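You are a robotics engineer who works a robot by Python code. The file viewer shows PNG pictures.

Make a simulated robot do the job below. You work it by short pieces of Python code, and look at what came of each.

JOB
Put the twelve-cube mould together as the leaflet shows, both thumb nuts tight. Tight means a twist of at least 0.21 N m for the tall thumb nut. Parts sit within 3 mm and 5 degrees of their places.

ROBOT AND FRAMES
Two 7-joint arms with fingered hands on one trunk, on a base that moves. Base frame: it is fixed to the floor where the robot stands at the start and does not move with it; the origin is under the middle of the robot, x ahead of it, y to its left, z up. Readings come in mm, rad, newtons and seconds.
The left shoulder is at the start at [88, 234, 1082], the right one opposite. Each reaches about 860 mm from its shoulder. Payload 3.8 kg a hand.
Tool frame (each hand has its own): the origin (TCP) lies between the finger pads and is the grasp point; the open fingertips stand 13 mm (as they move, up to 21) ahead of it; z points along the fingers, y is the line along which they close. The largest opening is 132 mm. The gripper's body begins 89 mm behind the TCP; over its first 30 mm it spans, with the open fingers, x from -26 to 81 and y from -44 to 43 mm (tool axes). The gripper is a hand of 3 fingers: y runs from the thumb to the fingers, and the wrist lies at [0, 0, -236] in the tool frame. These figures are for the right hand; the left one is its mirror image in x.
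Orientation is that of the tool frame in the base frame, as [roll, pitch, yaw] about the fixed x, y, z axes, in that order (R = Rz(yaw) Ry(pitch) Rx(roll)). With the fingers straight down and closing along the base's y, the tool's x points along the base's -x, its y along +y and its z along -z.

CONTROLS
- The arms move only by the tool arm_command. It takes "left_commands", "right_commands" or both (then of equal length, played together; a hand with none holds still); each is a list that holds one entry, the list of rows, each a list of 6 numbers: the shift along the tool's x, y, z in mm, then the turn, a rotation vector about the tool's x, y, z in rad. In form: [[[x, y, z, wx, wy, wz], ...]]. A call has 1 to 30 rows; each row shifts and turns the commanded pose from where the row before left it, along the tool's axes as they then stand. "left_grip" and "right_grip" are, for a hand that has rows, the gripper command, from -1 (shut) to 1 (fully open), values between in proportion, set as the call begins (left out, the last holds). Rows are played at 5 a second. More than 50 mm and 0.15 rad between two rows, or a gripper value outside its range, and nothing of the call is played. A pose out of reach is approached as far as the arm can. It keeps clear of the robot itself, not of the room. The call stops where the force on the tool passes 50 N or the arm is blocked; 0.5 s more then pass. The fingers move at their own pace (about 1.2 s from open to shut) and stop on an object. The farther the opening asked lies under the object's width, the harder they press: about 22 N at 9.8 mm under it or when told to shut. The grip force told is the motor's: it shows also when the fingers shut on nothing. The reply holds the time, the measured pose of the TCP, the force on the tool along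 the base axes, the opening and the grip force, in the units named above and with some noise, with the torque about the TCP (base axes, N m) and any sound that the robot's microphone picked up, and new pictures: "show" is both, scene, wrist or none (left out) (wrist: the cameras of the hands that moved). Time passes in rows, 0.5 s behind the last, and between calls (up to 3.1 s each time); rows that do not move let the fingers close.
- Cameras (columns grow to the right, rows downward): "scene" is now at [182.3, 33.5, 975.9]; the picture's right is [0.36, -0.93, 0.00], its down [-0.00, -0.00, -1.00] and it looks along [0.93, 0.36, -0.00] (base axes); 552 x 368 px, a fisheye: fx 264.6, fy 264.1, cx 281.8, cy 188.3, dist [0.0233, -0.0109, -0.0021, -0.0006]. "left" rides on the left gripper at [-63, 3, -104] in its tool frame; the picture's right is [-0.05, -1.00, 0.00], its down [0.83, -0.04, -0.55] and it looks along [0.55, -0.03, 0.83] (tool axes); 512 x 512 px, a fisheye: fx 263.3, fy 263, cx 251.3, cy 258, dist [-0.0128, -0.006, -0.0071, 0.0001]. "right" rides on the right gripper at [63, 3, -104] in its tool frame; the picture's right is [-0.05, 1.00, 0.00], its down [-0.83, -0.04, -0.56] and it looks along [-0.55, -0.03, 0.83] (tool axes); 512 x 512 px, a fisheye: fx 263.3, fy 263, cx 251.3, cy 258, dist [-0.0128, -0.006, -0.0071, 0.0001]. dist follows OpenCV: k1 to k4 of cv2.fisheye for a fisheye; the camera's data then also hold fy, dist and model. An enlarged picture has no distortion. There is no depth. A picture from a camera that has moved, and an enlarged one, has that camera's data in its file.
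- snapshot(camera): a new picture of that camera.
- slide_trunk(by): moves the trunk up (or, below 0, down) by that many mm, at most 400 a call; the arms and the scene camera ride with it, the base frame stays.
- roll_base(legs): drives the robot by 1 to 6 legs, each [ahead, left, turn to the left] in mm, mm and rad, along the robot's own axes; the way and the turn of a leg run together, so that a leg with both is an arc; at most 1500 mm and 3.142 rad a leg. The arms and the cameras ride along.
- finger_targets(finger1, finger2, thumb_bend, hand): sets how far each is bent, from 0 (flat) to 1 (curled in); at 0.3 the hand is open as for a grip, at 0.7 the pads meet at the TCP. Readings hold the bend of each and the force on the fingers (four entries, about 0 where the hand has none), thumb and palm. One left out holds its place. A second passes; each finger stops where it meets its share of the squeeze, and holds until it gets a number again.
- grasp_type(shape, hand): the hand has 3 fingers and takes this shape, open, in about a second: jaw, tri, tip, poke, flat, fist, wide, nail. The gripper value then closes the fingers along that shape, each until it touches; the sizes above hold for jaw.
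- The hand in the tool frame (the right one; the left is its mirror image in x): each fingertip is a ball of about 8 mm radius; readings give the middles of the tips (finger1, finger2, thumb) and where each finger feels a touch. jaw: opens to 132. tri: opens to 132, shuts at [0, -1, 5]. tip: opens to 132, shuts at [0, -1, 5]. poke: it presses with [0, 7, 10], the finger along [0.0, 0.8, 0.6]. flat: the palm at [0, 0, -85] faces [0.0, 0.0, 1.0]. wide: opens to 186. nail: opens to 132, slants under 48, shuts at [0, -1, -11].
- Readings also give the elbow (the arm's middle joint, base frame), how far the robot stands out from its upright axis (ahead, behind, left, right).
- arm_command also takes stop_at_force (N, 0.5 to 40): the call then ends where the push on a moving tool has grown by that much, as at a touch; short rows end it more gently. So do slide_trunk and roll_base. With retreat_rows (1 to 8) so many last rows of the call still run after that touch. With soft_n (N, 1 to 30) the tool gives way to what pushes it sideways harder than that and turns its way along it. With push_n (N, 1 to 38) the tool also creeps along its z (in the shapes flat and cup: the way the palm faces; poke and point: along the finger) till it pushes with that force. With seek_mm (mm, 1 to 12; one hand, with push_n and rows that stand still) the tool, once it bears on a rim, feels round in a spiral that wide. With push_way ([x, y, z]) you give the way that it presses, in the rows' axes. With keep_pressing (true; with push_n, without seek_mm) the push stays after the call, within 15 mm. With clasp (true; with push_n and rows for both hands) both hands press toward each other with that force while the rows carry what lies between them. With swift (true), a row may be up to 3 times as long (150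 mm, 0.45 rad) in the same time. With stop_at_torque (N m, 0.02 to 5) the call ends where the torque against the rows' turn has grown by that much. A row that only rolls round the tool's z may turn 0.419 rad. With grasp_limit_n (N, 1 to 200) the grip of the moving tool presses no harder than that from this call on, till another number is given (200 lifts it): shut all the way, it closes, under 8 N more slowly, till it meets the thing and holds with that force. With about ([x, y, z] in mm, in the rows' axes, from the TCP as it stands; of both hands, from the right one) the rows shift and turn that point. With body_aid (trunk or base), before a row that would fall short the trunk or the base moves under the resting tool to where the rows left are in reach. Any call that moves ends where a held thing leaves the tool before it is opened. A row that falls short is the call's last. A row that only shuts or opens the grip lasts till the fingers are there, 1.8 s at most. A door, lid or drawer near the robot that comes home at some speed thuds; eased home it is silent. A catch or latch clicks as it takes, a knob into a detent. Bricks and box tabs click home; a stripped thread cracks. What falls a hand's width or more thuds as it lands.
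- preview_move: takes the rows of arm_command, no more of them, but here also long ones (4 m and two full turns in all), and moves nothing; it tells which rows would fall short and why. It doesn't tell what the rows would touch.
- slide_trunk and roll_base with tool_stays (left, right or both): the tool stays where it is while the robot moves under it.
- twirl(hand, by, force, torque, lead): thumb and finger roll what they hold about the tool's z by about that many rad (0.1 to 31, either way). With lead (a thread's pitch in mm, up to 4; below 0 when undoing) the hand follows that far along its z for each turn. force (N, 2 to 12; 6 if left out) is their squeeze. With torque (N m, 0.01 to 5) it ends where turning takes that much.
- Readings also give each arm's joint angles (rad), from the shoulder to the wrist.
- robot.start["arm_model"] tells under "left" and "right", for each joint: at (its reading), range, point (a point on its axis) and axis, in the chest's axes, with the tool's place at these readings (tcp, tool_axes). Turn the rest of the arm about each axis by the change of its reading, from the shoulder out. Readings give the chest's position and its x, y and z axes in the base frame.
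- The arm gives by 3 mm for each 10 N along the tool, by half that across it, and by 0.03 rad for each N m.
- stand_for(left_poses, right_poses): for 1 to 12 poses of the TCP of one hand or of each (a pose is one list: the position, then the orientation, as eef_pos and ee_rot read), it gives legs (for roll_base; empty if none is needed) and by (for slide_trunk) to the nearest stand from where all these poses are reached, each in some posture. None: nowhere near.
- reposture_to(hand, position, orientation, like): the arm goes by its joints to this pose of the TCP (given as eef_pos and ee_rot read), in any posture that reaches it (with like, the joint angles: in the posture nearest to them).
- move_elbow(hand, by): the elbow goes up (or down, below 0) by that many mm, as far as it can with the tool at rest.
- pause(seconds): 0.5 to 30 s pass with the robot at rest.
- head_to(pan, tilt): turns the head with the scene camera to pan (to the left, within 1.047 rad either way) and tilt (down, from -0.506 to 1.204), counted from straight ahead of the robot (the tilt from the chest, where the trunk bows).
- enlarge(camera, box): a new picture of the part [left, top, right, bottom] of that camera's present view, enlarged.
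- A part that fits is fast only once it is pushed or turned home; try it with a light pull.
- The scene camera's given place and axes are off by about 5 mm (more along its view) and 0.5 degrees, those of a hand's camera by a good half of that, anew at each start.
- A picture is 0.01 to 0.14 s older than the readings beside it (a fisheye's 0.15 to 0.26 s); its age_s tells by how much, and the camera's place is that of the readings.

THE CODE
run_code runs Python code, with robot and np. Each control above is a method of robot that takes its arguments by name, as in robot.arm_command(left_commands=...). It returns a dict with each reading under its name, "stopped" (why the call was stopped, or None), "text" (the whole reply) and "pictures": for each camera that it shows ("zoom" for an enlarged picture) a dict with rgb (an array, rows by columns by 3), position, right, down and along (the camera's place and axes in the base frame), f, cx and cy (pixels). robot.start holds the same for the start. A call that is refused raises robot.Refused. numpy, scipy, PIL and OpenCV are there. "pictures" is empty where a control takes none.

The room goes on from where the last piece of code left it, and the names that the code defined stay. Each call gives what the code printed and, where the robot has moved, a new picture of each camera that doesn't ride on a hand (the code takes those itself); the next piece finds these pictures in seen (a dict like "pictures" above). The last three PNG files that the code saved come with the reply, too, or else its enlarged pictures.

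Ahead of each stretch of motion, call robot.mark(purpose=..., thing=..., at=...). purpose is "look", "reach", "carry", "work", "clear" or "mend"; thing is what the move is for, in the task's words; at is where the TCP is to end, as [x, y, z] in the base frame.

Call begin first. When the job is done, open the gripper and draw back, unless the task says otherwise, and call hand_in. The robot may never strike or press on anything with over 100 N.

Request:
begin()

```text
The code runs in /workdir/runs/start0.
clock: 0.0
left_eef_pos: [434.2, 325.7, 1076.0]
left_ee_rot: [-3.141, -0.001, 3.141]
left_ft_force: [0.2, 0.9, 0.0]
left_torque: [0.02, -0.02, 0.04]
left_finger_gap: 132.0
left_gripper_force: 0.0
left_shape: jaw
left_bend: [0.3, 0.3, 0.3]
left_finger forces: [0.0, 0.1, 0.0, 0.0, 0.0, 0.0]
left_fingertips: [[-11.3, 74.0, 5.0], [11.4, 73.2, 4.3], [0.6, -74.5, 4.0]]
left_joint angles: [2.007, 1.592, -0.902, 1.829, -1.159, 2.011, -0.724]
left_elbow: [239.8, 505.1, 1176.3]
right_eef_pos: [367.8, -51.7, 1105.2]
right_ee_rot: [3.14, 0.0, 3.138]
right_ft_force: [0.0, -0.3, 1.1]
right_torque: [0.0, 0.03, -0.02]
right_finger_gap: 131.7
right_gripper_force: 0.0
right_shape: jaw
right_bend: [0.3, 0.3, 0.3]
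right_finger forces: [0.1, 0.0, 0.1, 0.0, 0.0, 0.1]
right_fingertips: [[11.2, 73.7, 4.4], [-11.6, 72.8, 4.2], [0.6, -76.3, 3.7]]
right_joint angles: [2.267, 0.85, -0.85, 1.852, 2.086, -2.011, 0.136]
right_elbow: [380.1, -318.0, 1200.3]
trunk travel left (down, up): [-375.0, 107.0]
robot x, y, heading: [1.1, 2.7, -0.001]
stands out: [521.0, 280.0, 574.0, 385.0]
chest position: [41.0, 0.1, 1074.5]
chest axes: [[0.8929, 0.0, -0.4503], [0.0, 1.0, 0.0], [0.4503, 0.0, 0.8929]]
head pan, tilt: [0.367, 0.003]
at 0 s; pictures: scene
```

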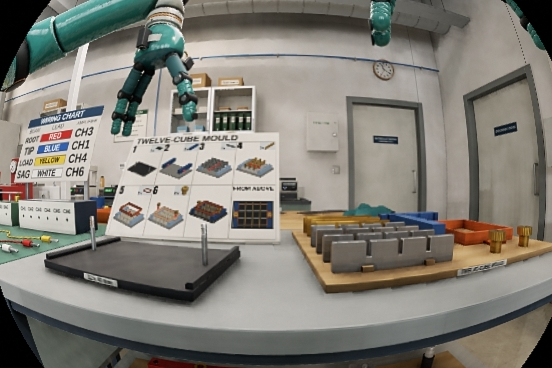

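```python
import json
print({k:(v if k not in('pictures','text') else None) for k,v in robot.start.items()})
p=robot.start['pictures']['scene']
print({k:v for k,v in p.items() if k!='rgb'})
from PIL import Image
def save(img,name,scale=1):
    im=Image.fromarray(img)
    if scale!=1: im=im.resize((int(im.width*scale),int(im.height*scale)),Image.LANCZOS)
    im.save(name)
r=robot.enlarge(camera='scene',box=[105,125,290,250])
print(r['text']); z=r['pictures']['zoom']; print(z['rgb'].shape,{k:v for k,v in z.items() if k!='rgb'})
save(z['rgb'],'a.png')
r=robot.enlarge(camera='scene',box=[285,180,552,310]); save(r['pictures']['zoom']['rgb'],'b.png')
r=robot.enlarge(camera='scene',box=[30,200,260,320]); save(r['pictures']['zoom']['rgb'],'c.png')
```

```text
{'stopped': None, 'text': None, 'clock': 0.0, 'left_eef_pos': [434.2, 325.7, 1076.0], 'left_ee_rot': [-3.141, -0.001, 3.141], 'left_ft_force': [0.2, 0.9, 0.0], 'left_torque': [0.02, -0.02, 0.04], 'left_finger_gap': 132.0, 'left_gripper_force': 0.0, 'left_shape': 'jaw', 'left_bend': [0.3, 0.3, 0.3], 'left_finger forces': [0.0, 0.1, 0.0, 0.0, 0.0, 0.0], 'left_fingertips': [[-11.3, 74.0, 5.0], [11.4, 73.2, 4.3], [0.6, -74.5, 4.0]], 'left_joint angles': [2.007, 1.592, -0.902, 1.829, -1.159, 2.011, -0.724], 'left_elbow': [239.8, 505.1, 1176.3], 'right_eef_pos': [367.8, -51.7, 1105.2], 'right_ee_rot': [3.14, 0.0, 3.138], 'right_ft_force': [0.0, -0.3, 1.1], 'right_torque': [0.0, 0.03, -0.02], 'right_finger_gap': 131.7, 'right_gripper_force': 0.0, 'right_shape': 'jaw', 'right_bend': [0.3, 0.3, 0.3], 'right_finger forces': [0.1, 0.0, 0.1, 0.0, 0.0, 0.1], 'right_fingertips': [[11.2, 73.7, 4.4], [-11.6, 72.8, 4.2], [0.6, -76.3, 3.7]], 'right_joint angles': [2.267, 0.85, -0.85, 1.852, 2.086, -2.011, 0.136], 'right_elbow': [380.1, -318.0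, 1200.3], 'trunk travel left (down, up)': [-375.0, 107.0], 'robot x, y, heading': [1.1, 2.7, -0.001], 'stands out': [521.0, 280.0, 574.0, 385.0], 'chest position': [41.0, 0.1, 1074.5], 'chest axes': [[0.8929, 0.0, -0.4503], [0.0, 1.0, 0.0], [0.4503, 0.0, 0.8929]], 'head pan, tilt': [0.367, 0.003], 'pictures': None, 'arm_model': {'left': {'at': [2.00678, 1.59191, -0.90164, 1.82945, -1.15942, 2.00992, -0.72379], 'range': [[-1.15192, 2.96706], [-0.40143, 2.56563], [-2.56563, 2.56563], [0.03491, 2.51327], [-2.86234, 2.86234], [-2.00713, 2.00713], [-3.00197, 3.00197]], 'point': [[20.0, 173.9, 0.0], [38.5, 234.3, 27.7], [62.6, 319.8, 65.9], [131.4, 505.6, 178.1], [174.5, 462.8, 257.3], [244.1, 325.8, 388.9], [268.8, 325.7, 339.8]], 'axis': [[0.0, -0.9553, -0.2955], [-0.4222, -0.2679, 0.866], [-0.2496, -0.8841, -0.3952], [0.8717, -0.0275, -0.4892], [-0.3437, 0.6772, -0.6506], [0.6686, 0.663, 0.3368], [-0.4507, 0.001, 0.8927]], 'slides': [False, False, False, False, False, False, False], 'tcp': [350.6, 325.5, 177.9], 'tool_axes': [[-0.8927, -0.0009, -0.4507], [-0.0004, 1.0, -0.0013], [0.4507, -0.001, -0.8927]]}, 'right': {'at': [2.26648, 0.84963, -0.8491, 1.85249, 2.08497, -2.0101, 0.13544], 'range': [[-1.15192, 2.96706], [-0.40143, 2.56563], [-2.56563, 2.56563], [0.03491, 2.51327], [-2.86234, 2.86234], [-2.00713, 2.00713], [-3.00197, 3.00197]], 'point': [[20.0, -173.9, 0.0], [35.7, -233.0, 32.0], [99.0, -265.7, 97.4], [243.1, -317.1, 265.9], [232.1, -234.4, 320.6], [171.5, -53.0, 386.6], [196.3, -52.9, 337.5]], 'axis': [[0.0, -0.9553, 0.2955], [0.6409, -0.2268, -0.7333], [0.6546, -0.3375, 0.6765], [-0.746, -0.4333, 0.5057], [-0.2996, 0.8966, 0.3262], [0.8847, 0.1332, 0.4466], [0.4505, 0.0011, -0.8928]], 'slides': [False, False, False, False, False, False, False], 'tcp': [278.0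, -52.8, 175.6], 'tool_axes': [[-0.8928, 0.0018, -0.4505], [0.0011, 1.0, 0.0018], [0.4505, 0.0011, -0.8928]]}}}
{'position': array([182.3,  33.5, 975.9]), 'right': array([ 0.3577, -0.9338,  0.    ]), 'down': array([-0.0026, -0.001 , -1.    ]), 'along': array([ 0.9338,  0.3577, -0.0028]), 'f': 264.6, 'cx': 281.8, 'cy': 188.3, 'fy': 264.1, 'dist': array([ 0.0233, -0.0109, -0.0021, -0.0006]), 'model': 'fisheye', 'age_s': 0.227}
2.51 times; it has an f, cx and cy of its own
(552, 552, 3) {'position': array([182.3,  33.5, 975.9]), 'right': array([ 0.3577, -0.9338,  0.    ]), 'down': array([-0.0026, -0.001 , -1.    ]), 'along': array([ 0.9338,  0.3577, -0.0028]), 'f': 664.3, 'cx': 530.8, 'cy': 278.3, 'age_s': 0.227}
at 0 s; pictures: a.png, b.png, c.png
```

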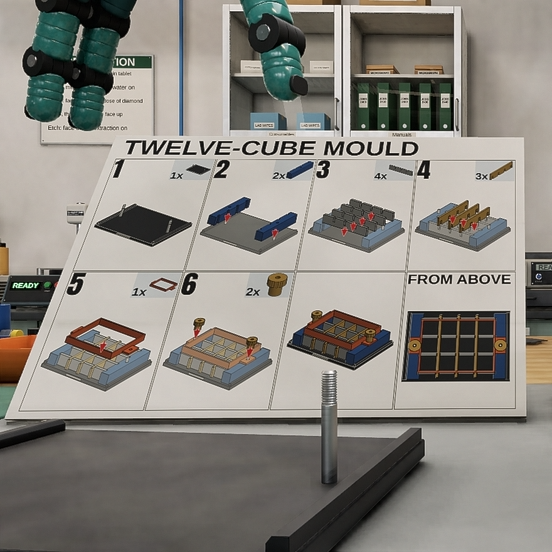

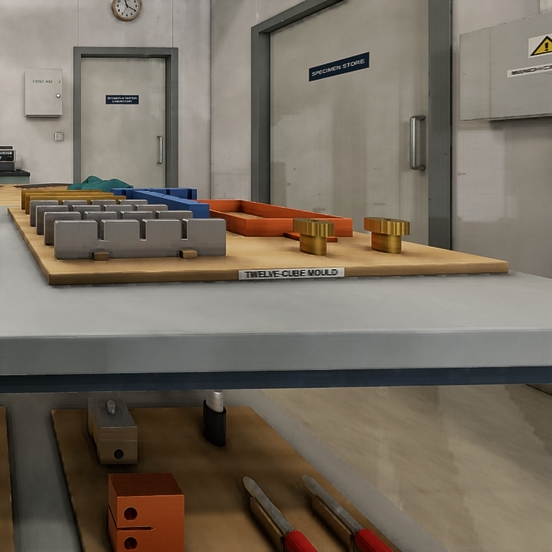

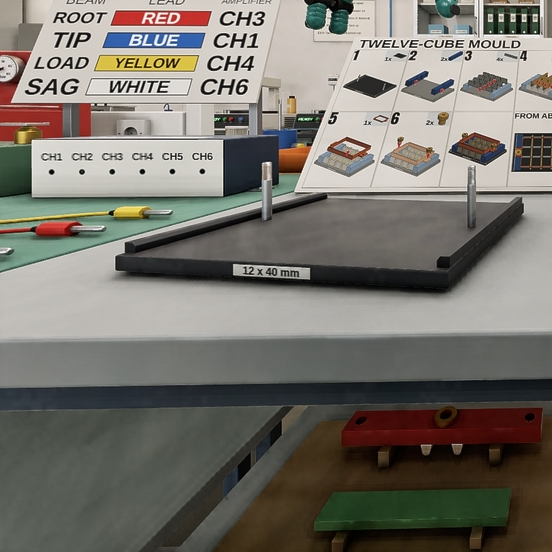

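```python
def zoom(box,cam='scene'):
    r=robot.enlarge(camera=cam,box=[float(b) for b in box]); return r['pictures']['zoom']
zs=[zoom(b) for b in ([120,145,200,195],[190,140,282,190],[110,180,200,230],[185,180,282,235])]
for z in zs: print(z['rgb'].shape, z['f'])
save(np.hstack([zs[0]['rgb'],zs[1]['rgb']]),'a.png',1.5)
save(np.hstack([zs[2]['rgb'],zs[3]['rgb']]),'b.png',1.5)
```

```text
(552, 552, 3) 1440.9
(552, 552, 3) 1510.1
(552, 552, 3) 1254.2
(552, 552, 3) 1426.4
at 0 s; pictures: a.png, b.png
```

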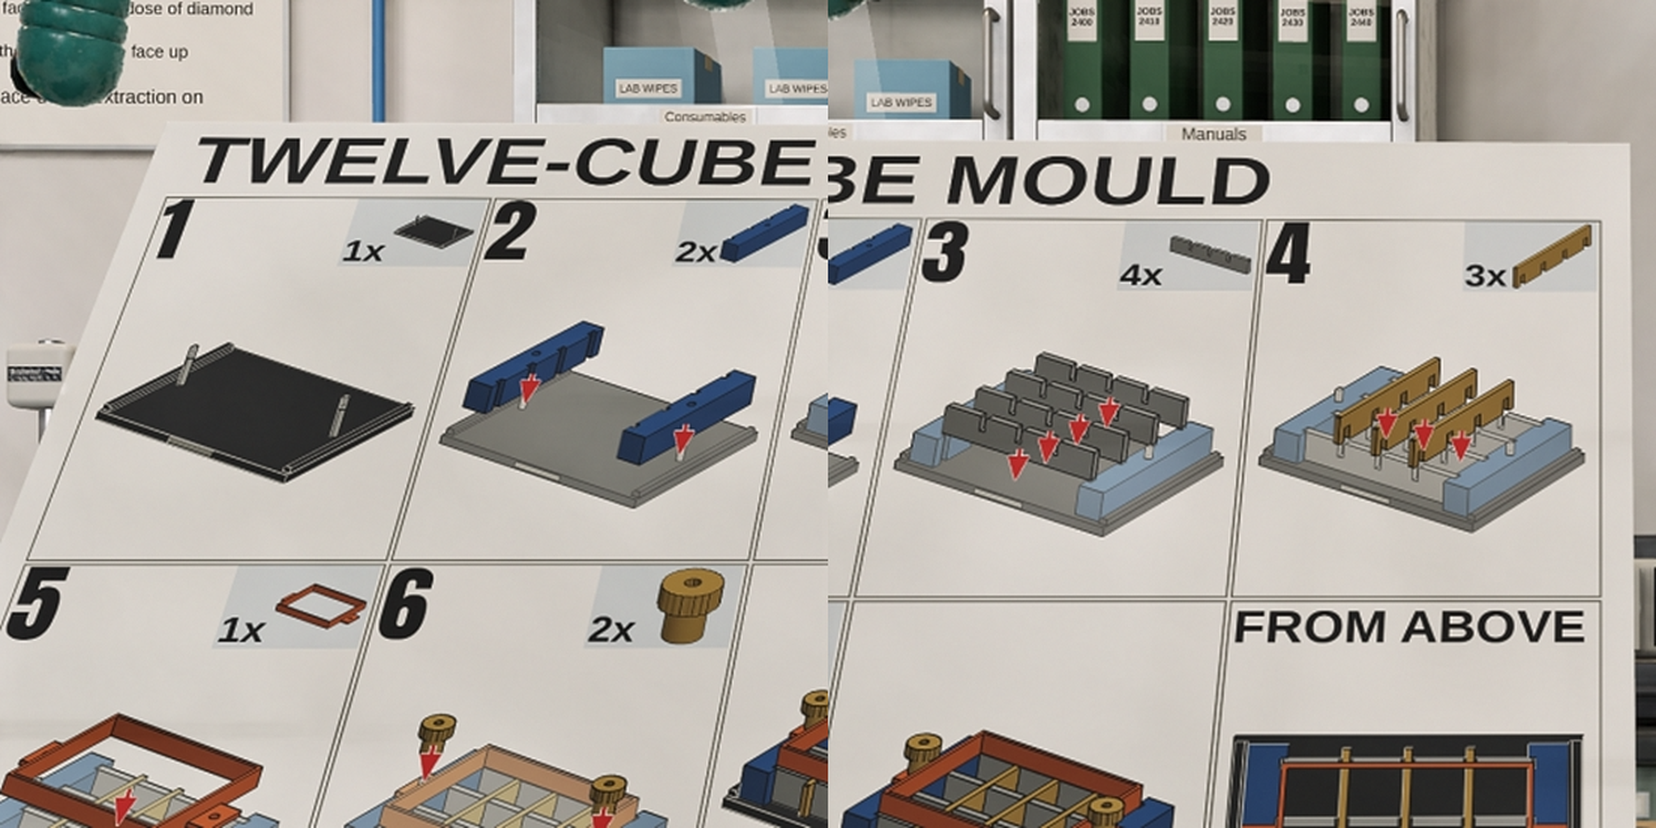

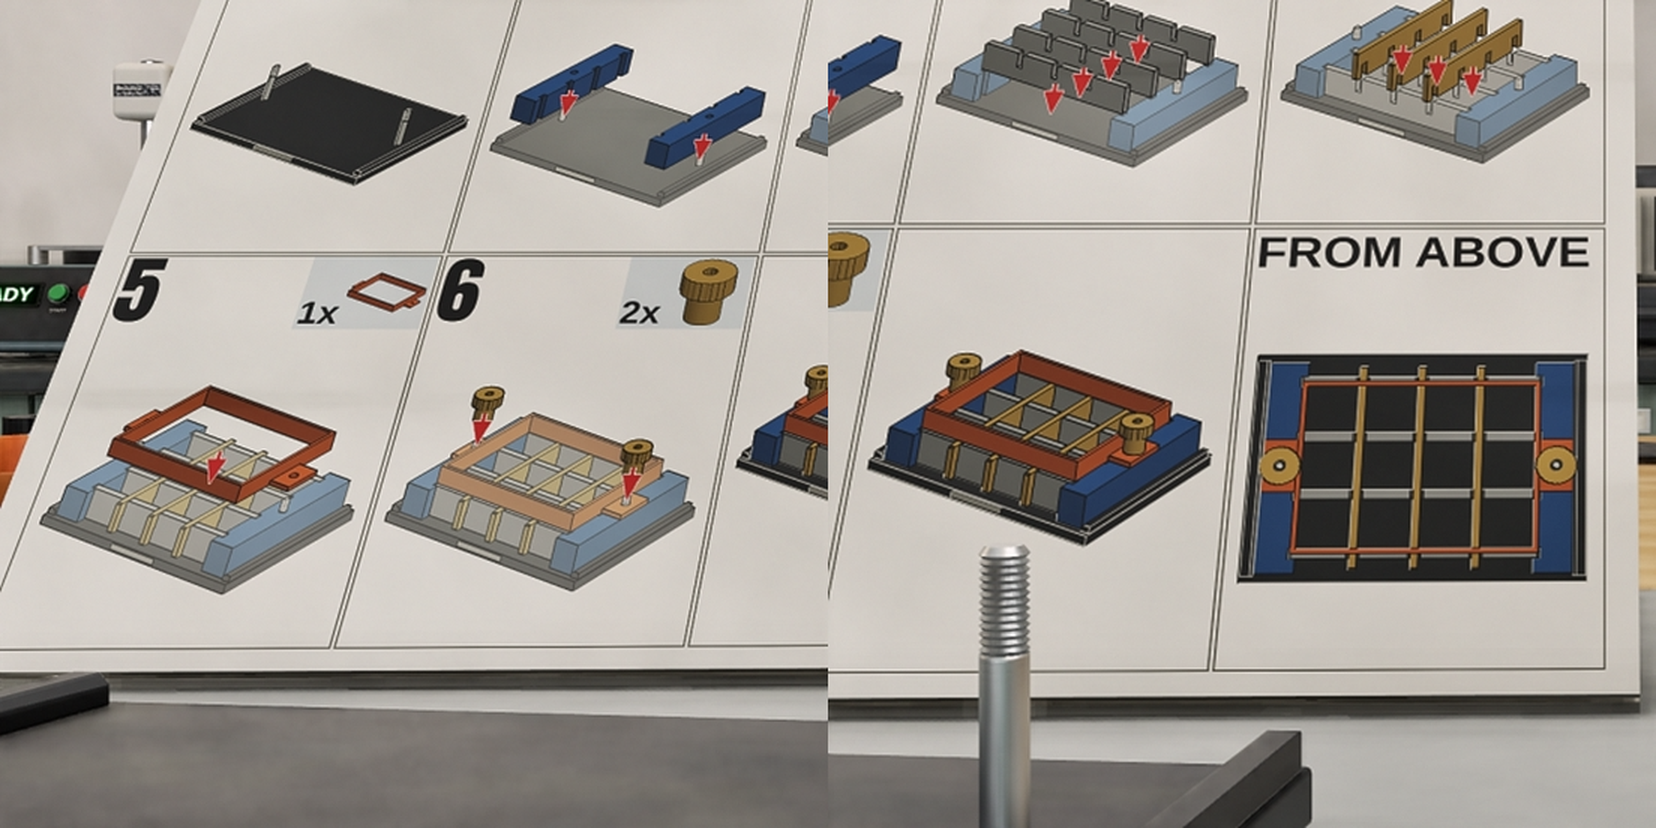

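```python
L0=robot.snapshot(camera='left')['pictures']['left']; R0=robot.snapshot(camera='right')['pictures']['right']
for p in (L0,R0): print({k:v for k,v in p.items() if k!='rgb'})
save(L0['rgb'],'a.png',2); save(R0['rgb'],'b.png',2)
```

```text
{'position': array([ 496.4,  329.8, 1179. ]), 'right': array([ 5.470e-02, -9.985e-01,  7.000e-04]), 'down': array([-0.8308, -0.0451,  0.5547]), 'along': array([-0.5539, -0.031 , -0.832 ]), 'f': 263.3, 'cx': 251.3, 'cy': 258.0, 'fy': 263.0, 'dist': array([-0.0128, -0.006 , -0.0071,  0.0001]), 'model': 'fisheye', 'age_s': 0.168}
{'position': array([ 305.3,  -49.4, 1211.3]), 'right': array([0.0537, 0.9986, 0.0018]), 'down': array([ 0.8299, -0.0457,  0.5559]), 'along': array([ 0.5553, -0.0283, -0.8312]), 'f': 263.3, 'cx': 251.3, 'cy': 258.0, 'fy': 263.0, 'dist': array([-0.0128, -0.006 , -0.0071,  0.0001]), 'model': 'fisheye', 'age_s': 0.165}
at 0 s; pictures: a.png, b.png
```

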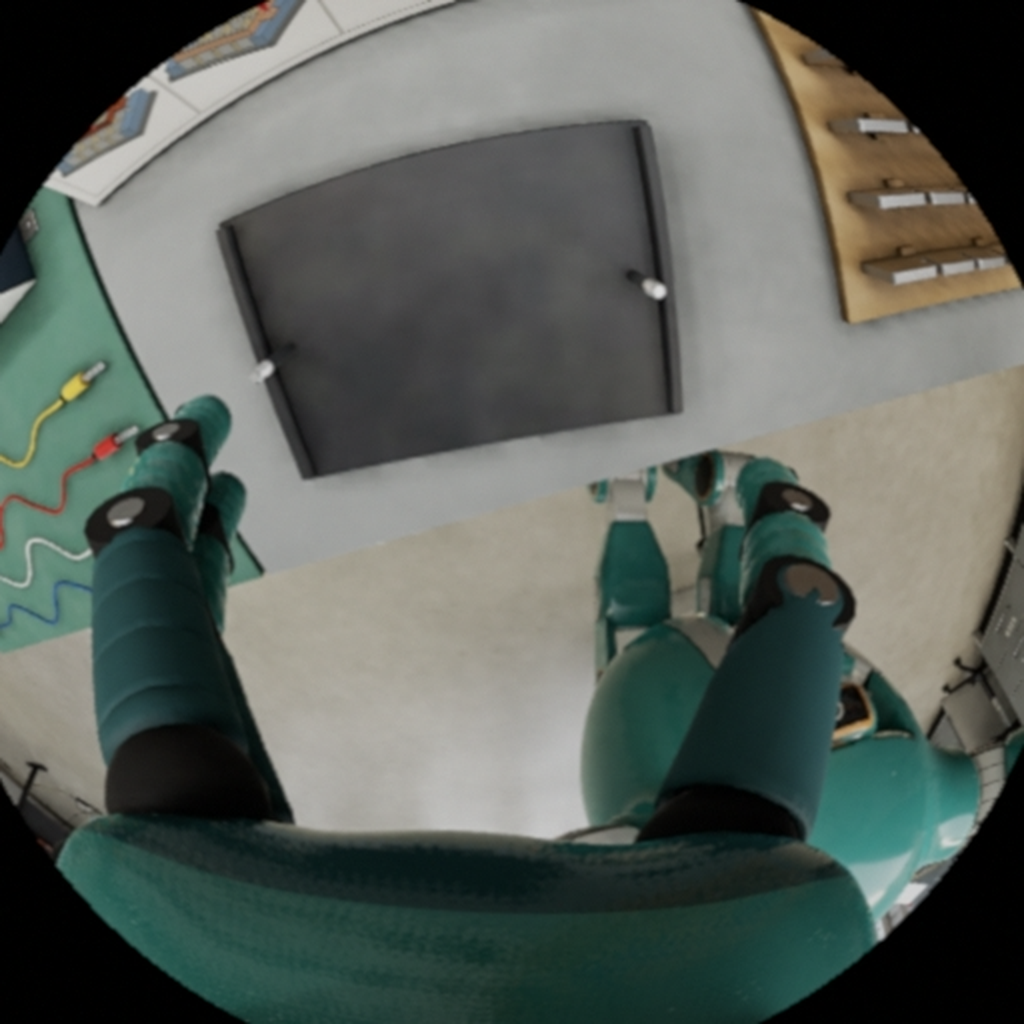

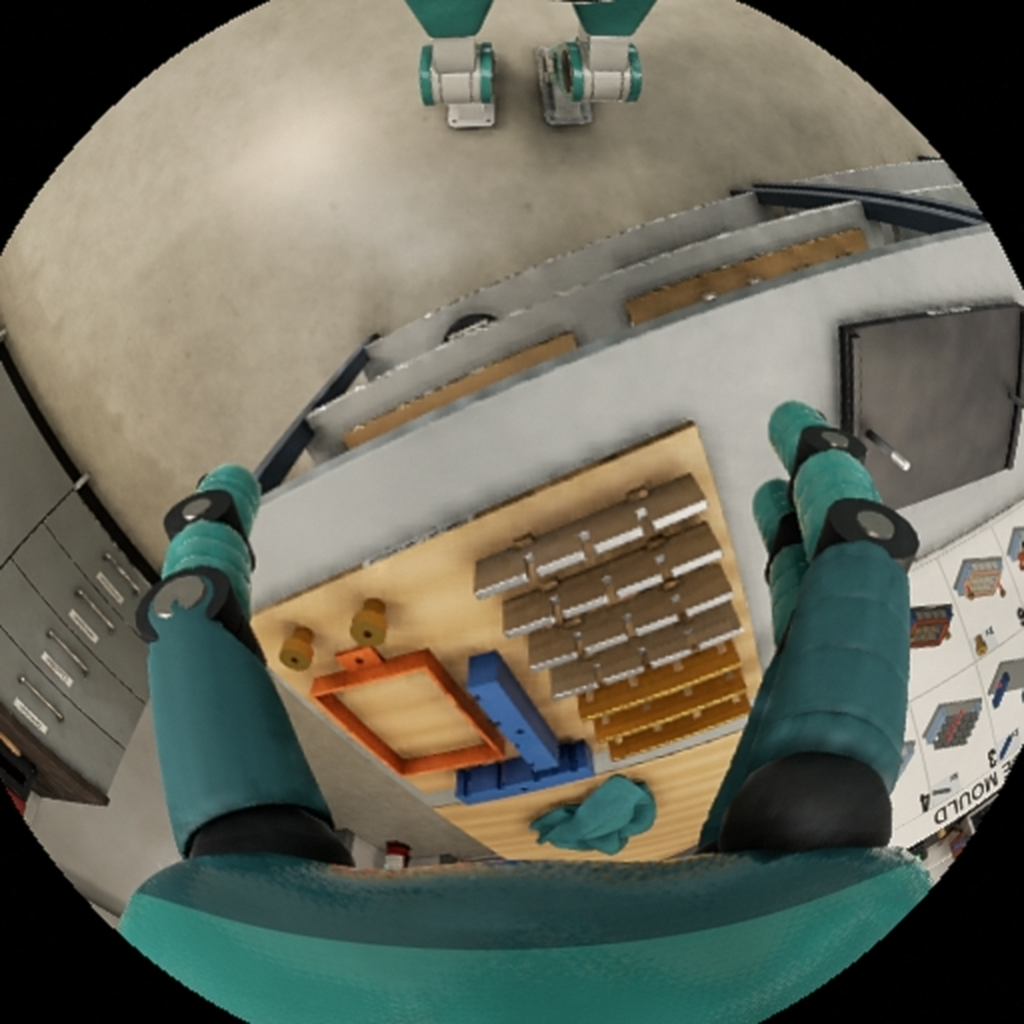

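```python
import cv2
from scipy.spatial.transform import Rotation as Rot
S0=robot.start['pictures']['scene']
def ray(p,u,v):
    x=(u-p['cx'])/p['f']; y=(v-p['cy'])/p.get('fy',p['f'])
    if p.get('model')=='fisheye':
        td=np.hypot(x,y); k=p['dist']; t=td
        for _ in range(20):
            t2=t*t; f=t*(1+k[0]*t2+k[1]*t2**2+k[2]*t2**3+k[3]*t2**4)-td
            t-=f/(1+3*k[0]*t2+5*k[1]*t2**2+7*k[2]*t2**3+9*k[3]*t2**4)
        s=np.sin(t)/td if td>1e-9 else 1
        d=np.array([x*s,y*s,np.cos(t)])
    else:
        d=np.array([x,y,1.]); d/=np.linalg.norm(d)
    w=d[0]*np.array(p['right'])+d[1]*np.array(p['down'])+d[2]*np.array(p['along'])
    return w/np.linalg.norm(w)
def proj(p,P):
    P=np.asarray(P,float); q=P-np.array(p['position'])
    x=q@np.array(p['right']); y=q@np.array(p['down']); z=q@np.array(p['along'])
    if p.get('model')=='fisheye':
        r=np.hypot(x,y); t=np.arctan2(r,z); k=p['dist']; t2=t*t
        td=t*(1+k[0]*t2+k[1]*t2**2+k[2]*t2**3+k[3]*t2**4); s=td/np.maximum(r,1e-9)
        return np.stack([p['cx']+p['f']*x*s,p['cy']+p.get('fy',p['f'])*y*s],-1)
    return np.stack([p['cx']+p['f']*x/z,p['cy']+p['f']*y/z],-1)
def onz(p,u,v,z):
    d=ray(p,u,v); o=np.array(p['position']); return o+d*(z-o[2])/d[2]
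def tri(*obs):
    A=np.zeros((3,3)); b=np.zeros(3)
    for p,u,v in obs:
        d=ray(p,u,v); M=np.eye(3)-np.outer(d,d); A+=M; b+=M@np.array(p['position'])
    X=np.linalg.solve(A,b)
    res=[float(np.linalg.norm(np.cross(X-np.array(p['position']),ray(p,u,v)))) for p,u,v in obs]
    return X,np.round(res,1)
np.set_printoptions(precision=2,suppress=True,linewidth=160)
zl=zoom([100,40,360,260],'left'); zr=zoom([120,195,390,420],'right')
for p in (zl,zr): print(p['rgb'].shape,{k:v for k,v in p.items() if k!='rgb'})
save(zl['rgb'],'a.png',2); save(zr['rgb'],'b.png',2)
```

```text
(512, 512, 3) {'position': array([ 496.4,  329.8, 1179. ]), 'right': array([ 0.05, -1.  ,  0.  ]), 'down': array([-0.83, -0.05,  0.55]), 'along': array([-0.55, -0.03, -0.83]), 'f': 322.5, 'cx': 312.3, 'cy': 479.9, 'age_s': 0.168}
(512, 512, 3) {'position': array([ 305.3,  -49.4, 1211.3]), 'right': array([0.05, 1.  , 0.  ]), 'down': array([ 0.83, -0.05,  0.56]), 'along': array([ 0.56, -0.03, -0.83]), 'f': 379.1, 'cx': 246.8, 'cy': 152.6, 'age_s': 0.165}
at 0 s; pictures: a.png, b.png
```

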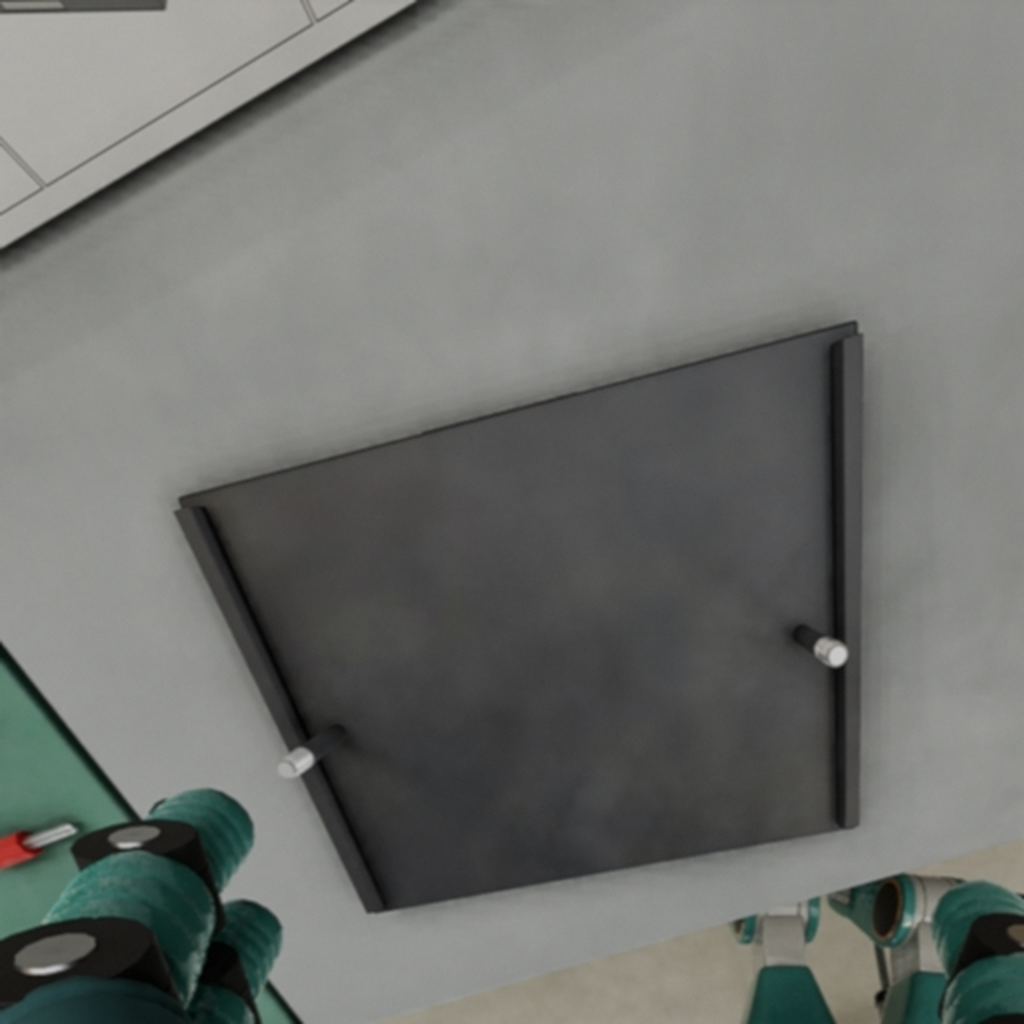

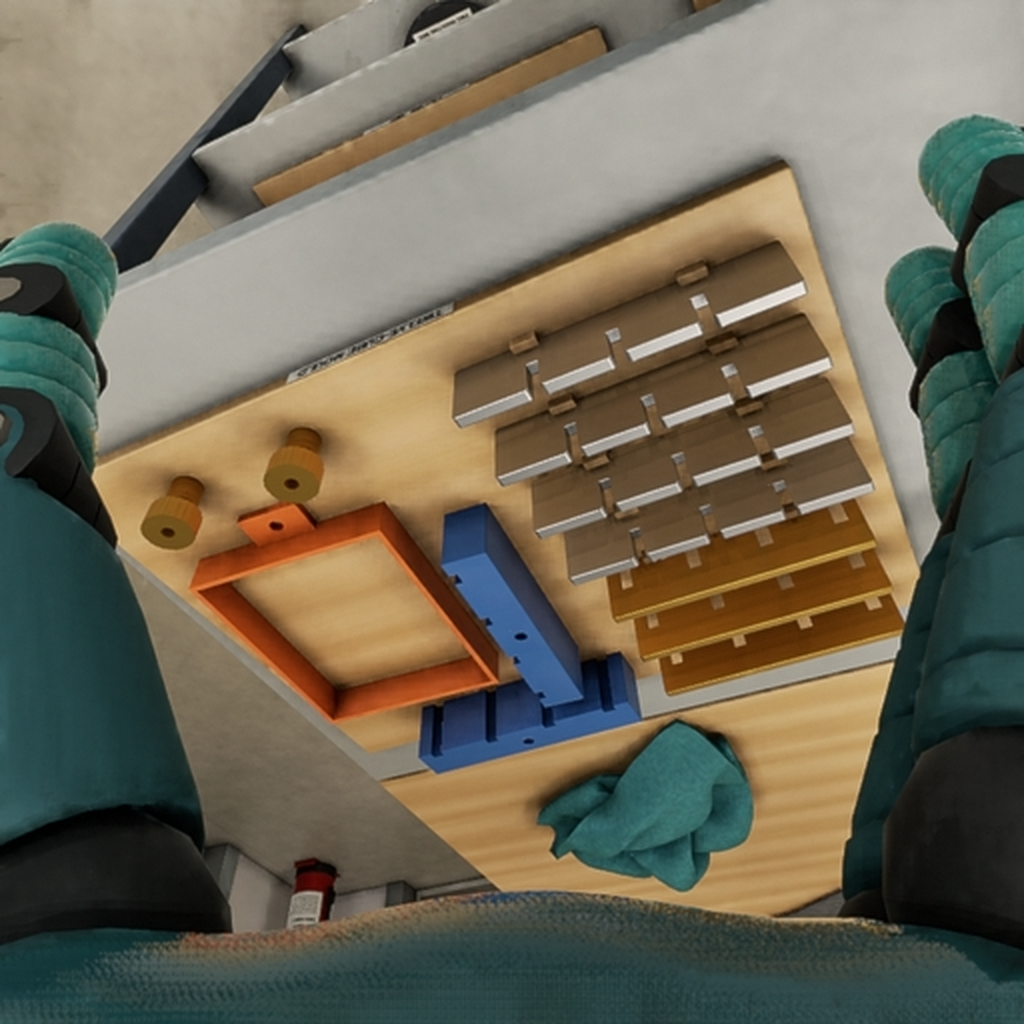

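```python
from PIL import ImageDraw
def grid(p,name,scale=2,step=50,pts=None,lines=None):
    im=Image.fromarray(p['rgb']).resize((int(p['rgb'].shape[1]*scale),int(p['rgb'].shape[0]*scale)),Image.LANCZOS)
    d=ImageDraw.Draw(im)
    if step:
        for u in range(0,p['rgb'].shape[1],step):
            d.line([((u+.5)*scale,0),((u+.5)*scale,8)],fill=(255,255,0)); d.text(((u+.5)*scale+2,8),str(u),fill=(255,255,0))
            d.line([(0,(u+.5)*scale),(8,(u+.5)*scale)],fill=(255,255,0)); d.text((10,(u+.5)*scale-4),str(u),fill=(255,255,0))
    if pts is not None:
        for P in pts:
            u,v=(proj(p,P)+.5)*scale; d.line([(u-5,v),(u+5,v)],fill=(255,0,255)); d.line([(u,v-5),(u,v+5)],fill=(255,0,255))
    if lines is not None:
        for A,B in lines:
            q=[tuple((proj(p,np.array(A)*(1-t)+np.array(B)*t)+.5)*scale) for t in np.linspace(0,1,10)]
            d.line(q,fill=(255,0,255))
    if name: im.save(name)
    return im
s1=zoom([40,205,140,305]); s2=zoom([160,210,260,310]); s3=zoom([290,200,410,320])
grid(s1,'a.png');grid(s2,'b.png');grid(s3,'c.png')
```

```text
at 0 s; pictures: a.png, b.png, c.png
```

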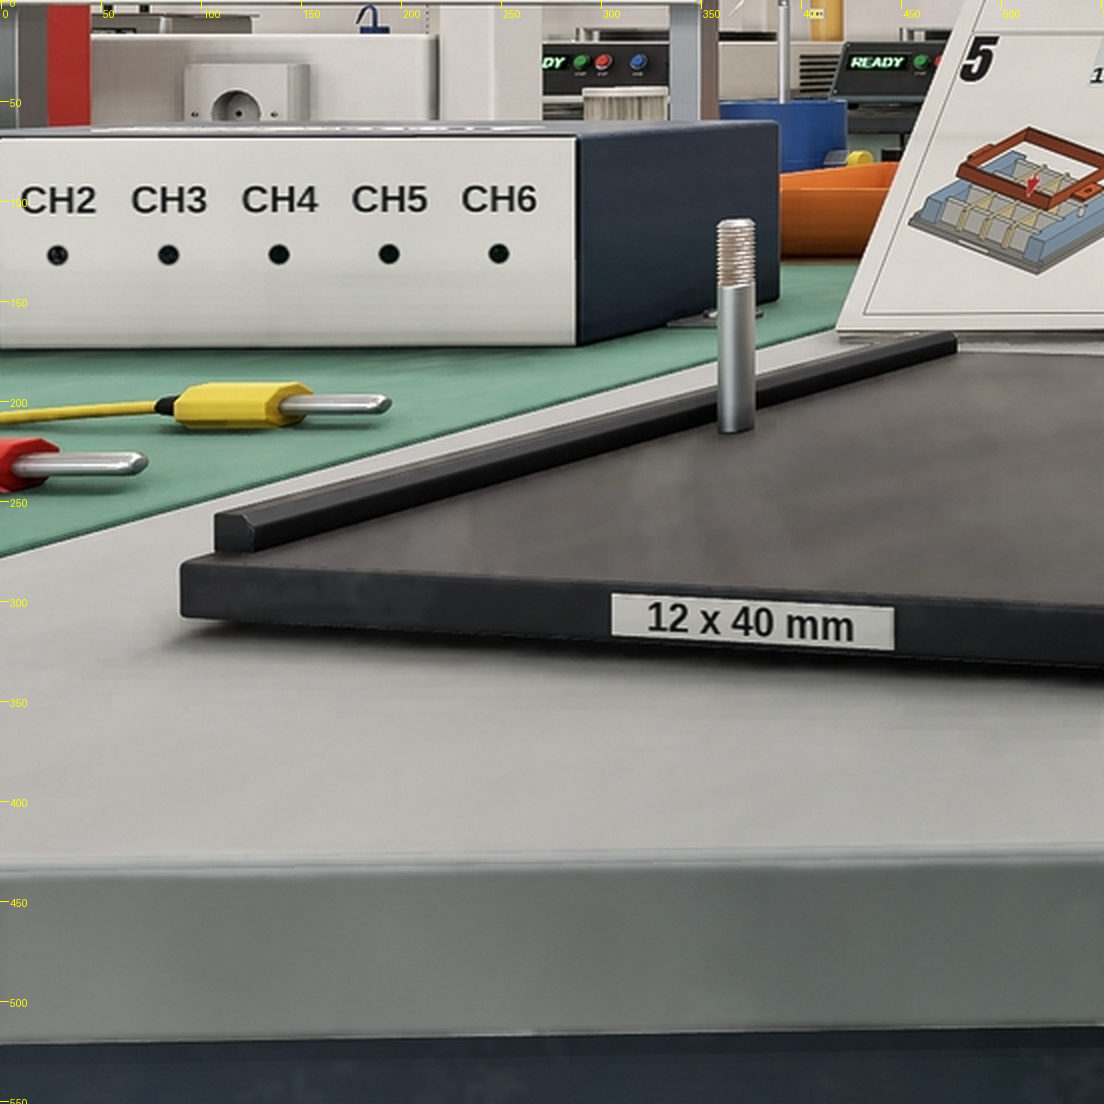

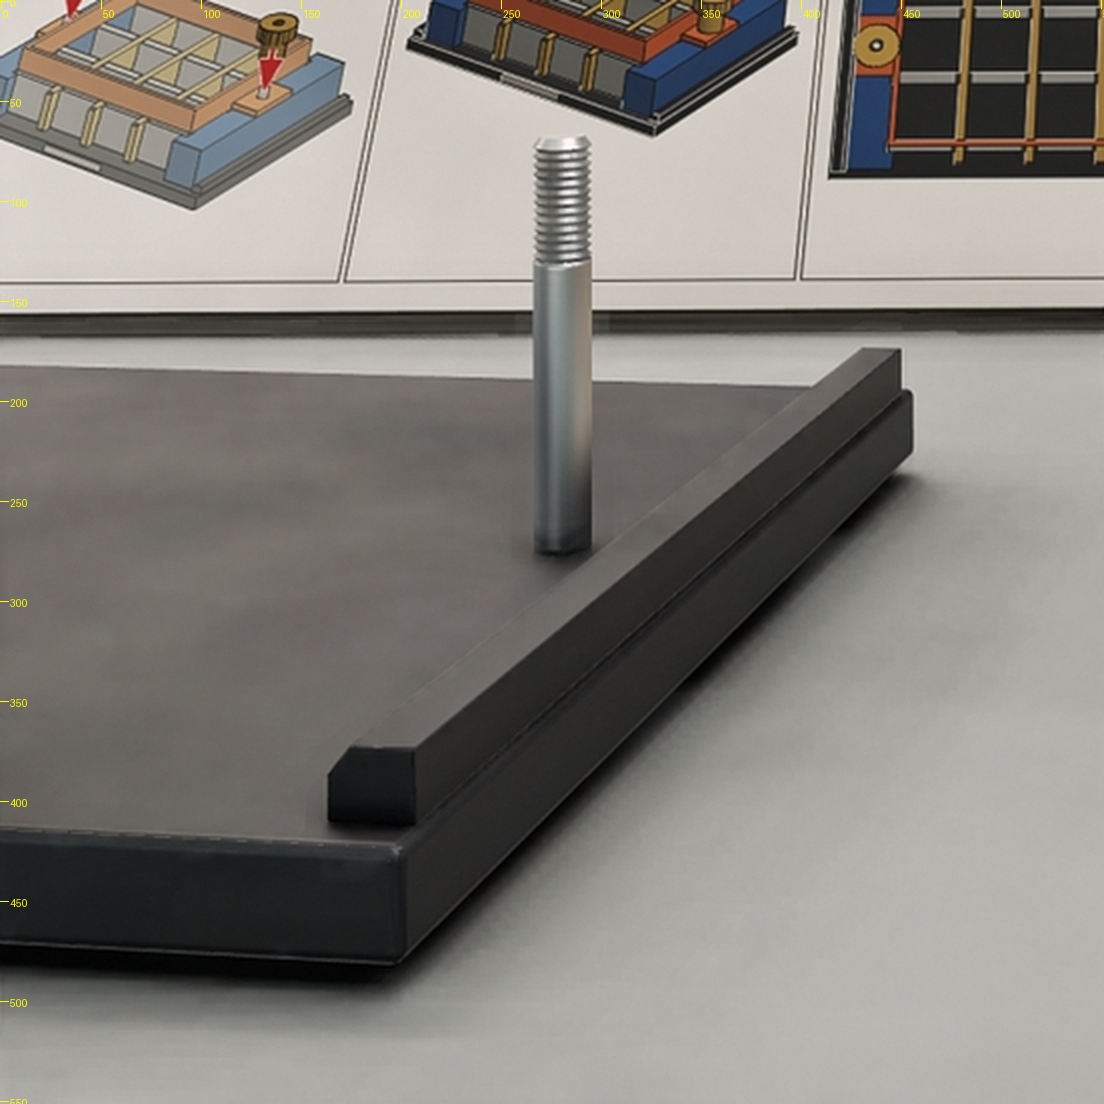

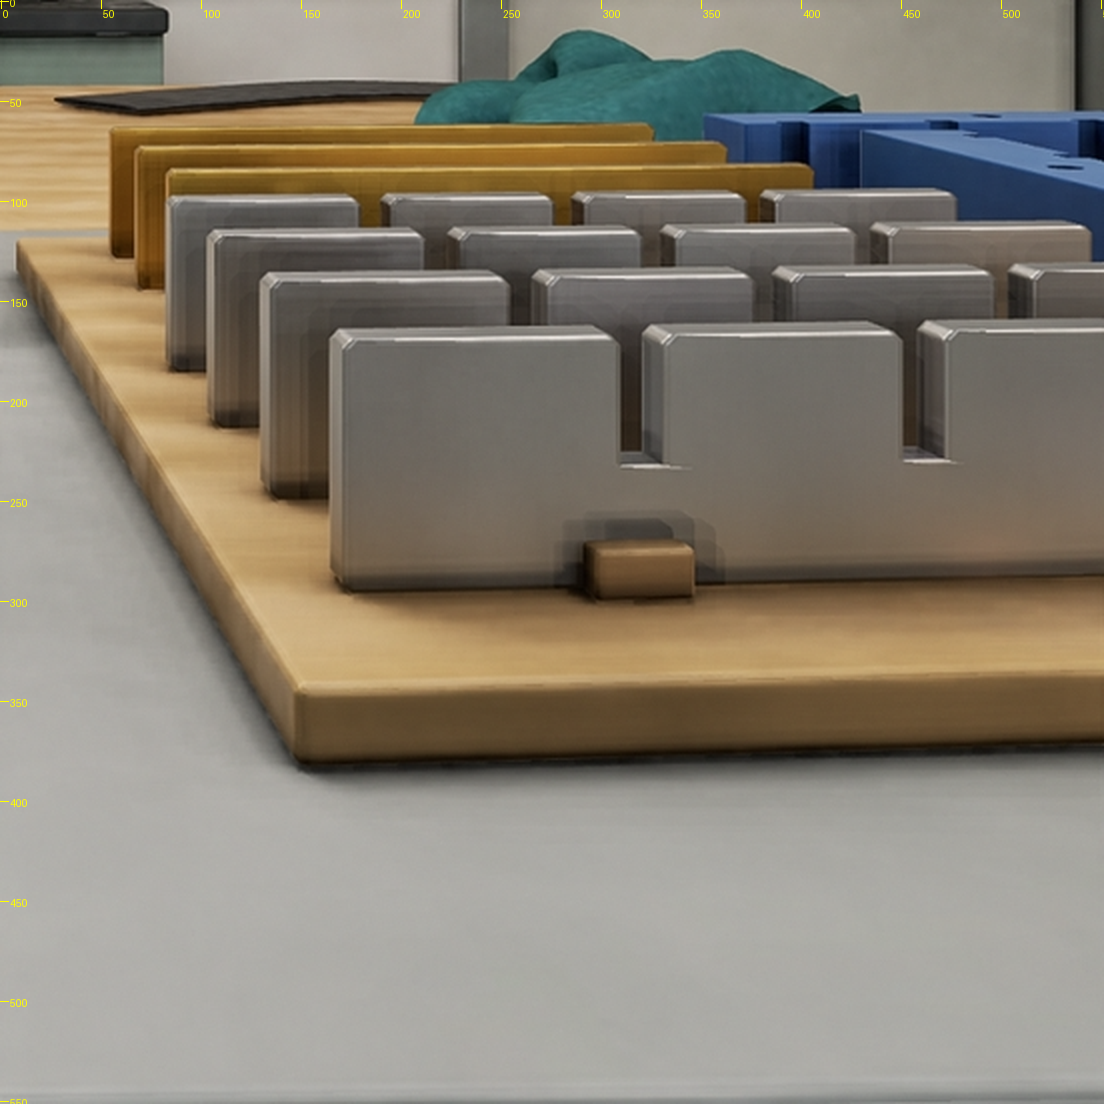

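```python
def D(p,U,V,s=2): return (p,U/s-.5,V/s-.5)
X1,r=tri(D(s1,735,221),D(zl,289,769)); print('stud L top',X1,r)
X2,r=tri(D(s2,562,139),D(zl,835,654)); print('stud R top',X2,r, np.linalg.norm(X1-X2))
print(tri(D(s1,736,428),D(zl,337,735)), tri(D(s2,562,548),D(zl,803,635)))
print('tray corner',tri(D(s3,301,690),D(zr,789,167)))
print('plate corner',tri(D(s3,345,342),D(zr,803,282)))
def zat(cam,P,half=45,base=None):
    b=base or robot.snapshot(camera=cam)['pictures'][cam]
    u,v=proj(b,P); W=b['rgb'].shape[1];H=b['rgb'].shape[0]
    u=np.clip(u,half,W-half); v=np.clip(v,half,H-half)
    return zoom([u-half,v-half,u+half,v+half],cam)
r1=zoom([400,140,512,252],'right'); l1=zoom([290,90,380,180],'left'); l2=zoom([395,50,512,167],'left')
grid(r1,'a.png');grid(l1,'b.png');grid(l2,'c.png')
```

```text
stud L top [410.27 458.07 927.06] [1.5 1.5]
stud R top [464.14 253.03 927.42] [0.2 0.2] 211.99975319809764
(array([409.88, 459.51, 870.88]), array([0.2, 0.2])) (array([463.15, 251.66, 870.76]), array([0.3, 0.3]))
tray corner (array([461.94,  86.82, 866.67]), array([0.3, 0.3]))
plate corner (array([503.2 ,  87.49, 906.6 ]), array([0.6, 0.6]))
at 0 s; pictures: a.png, b.png, c.png
```

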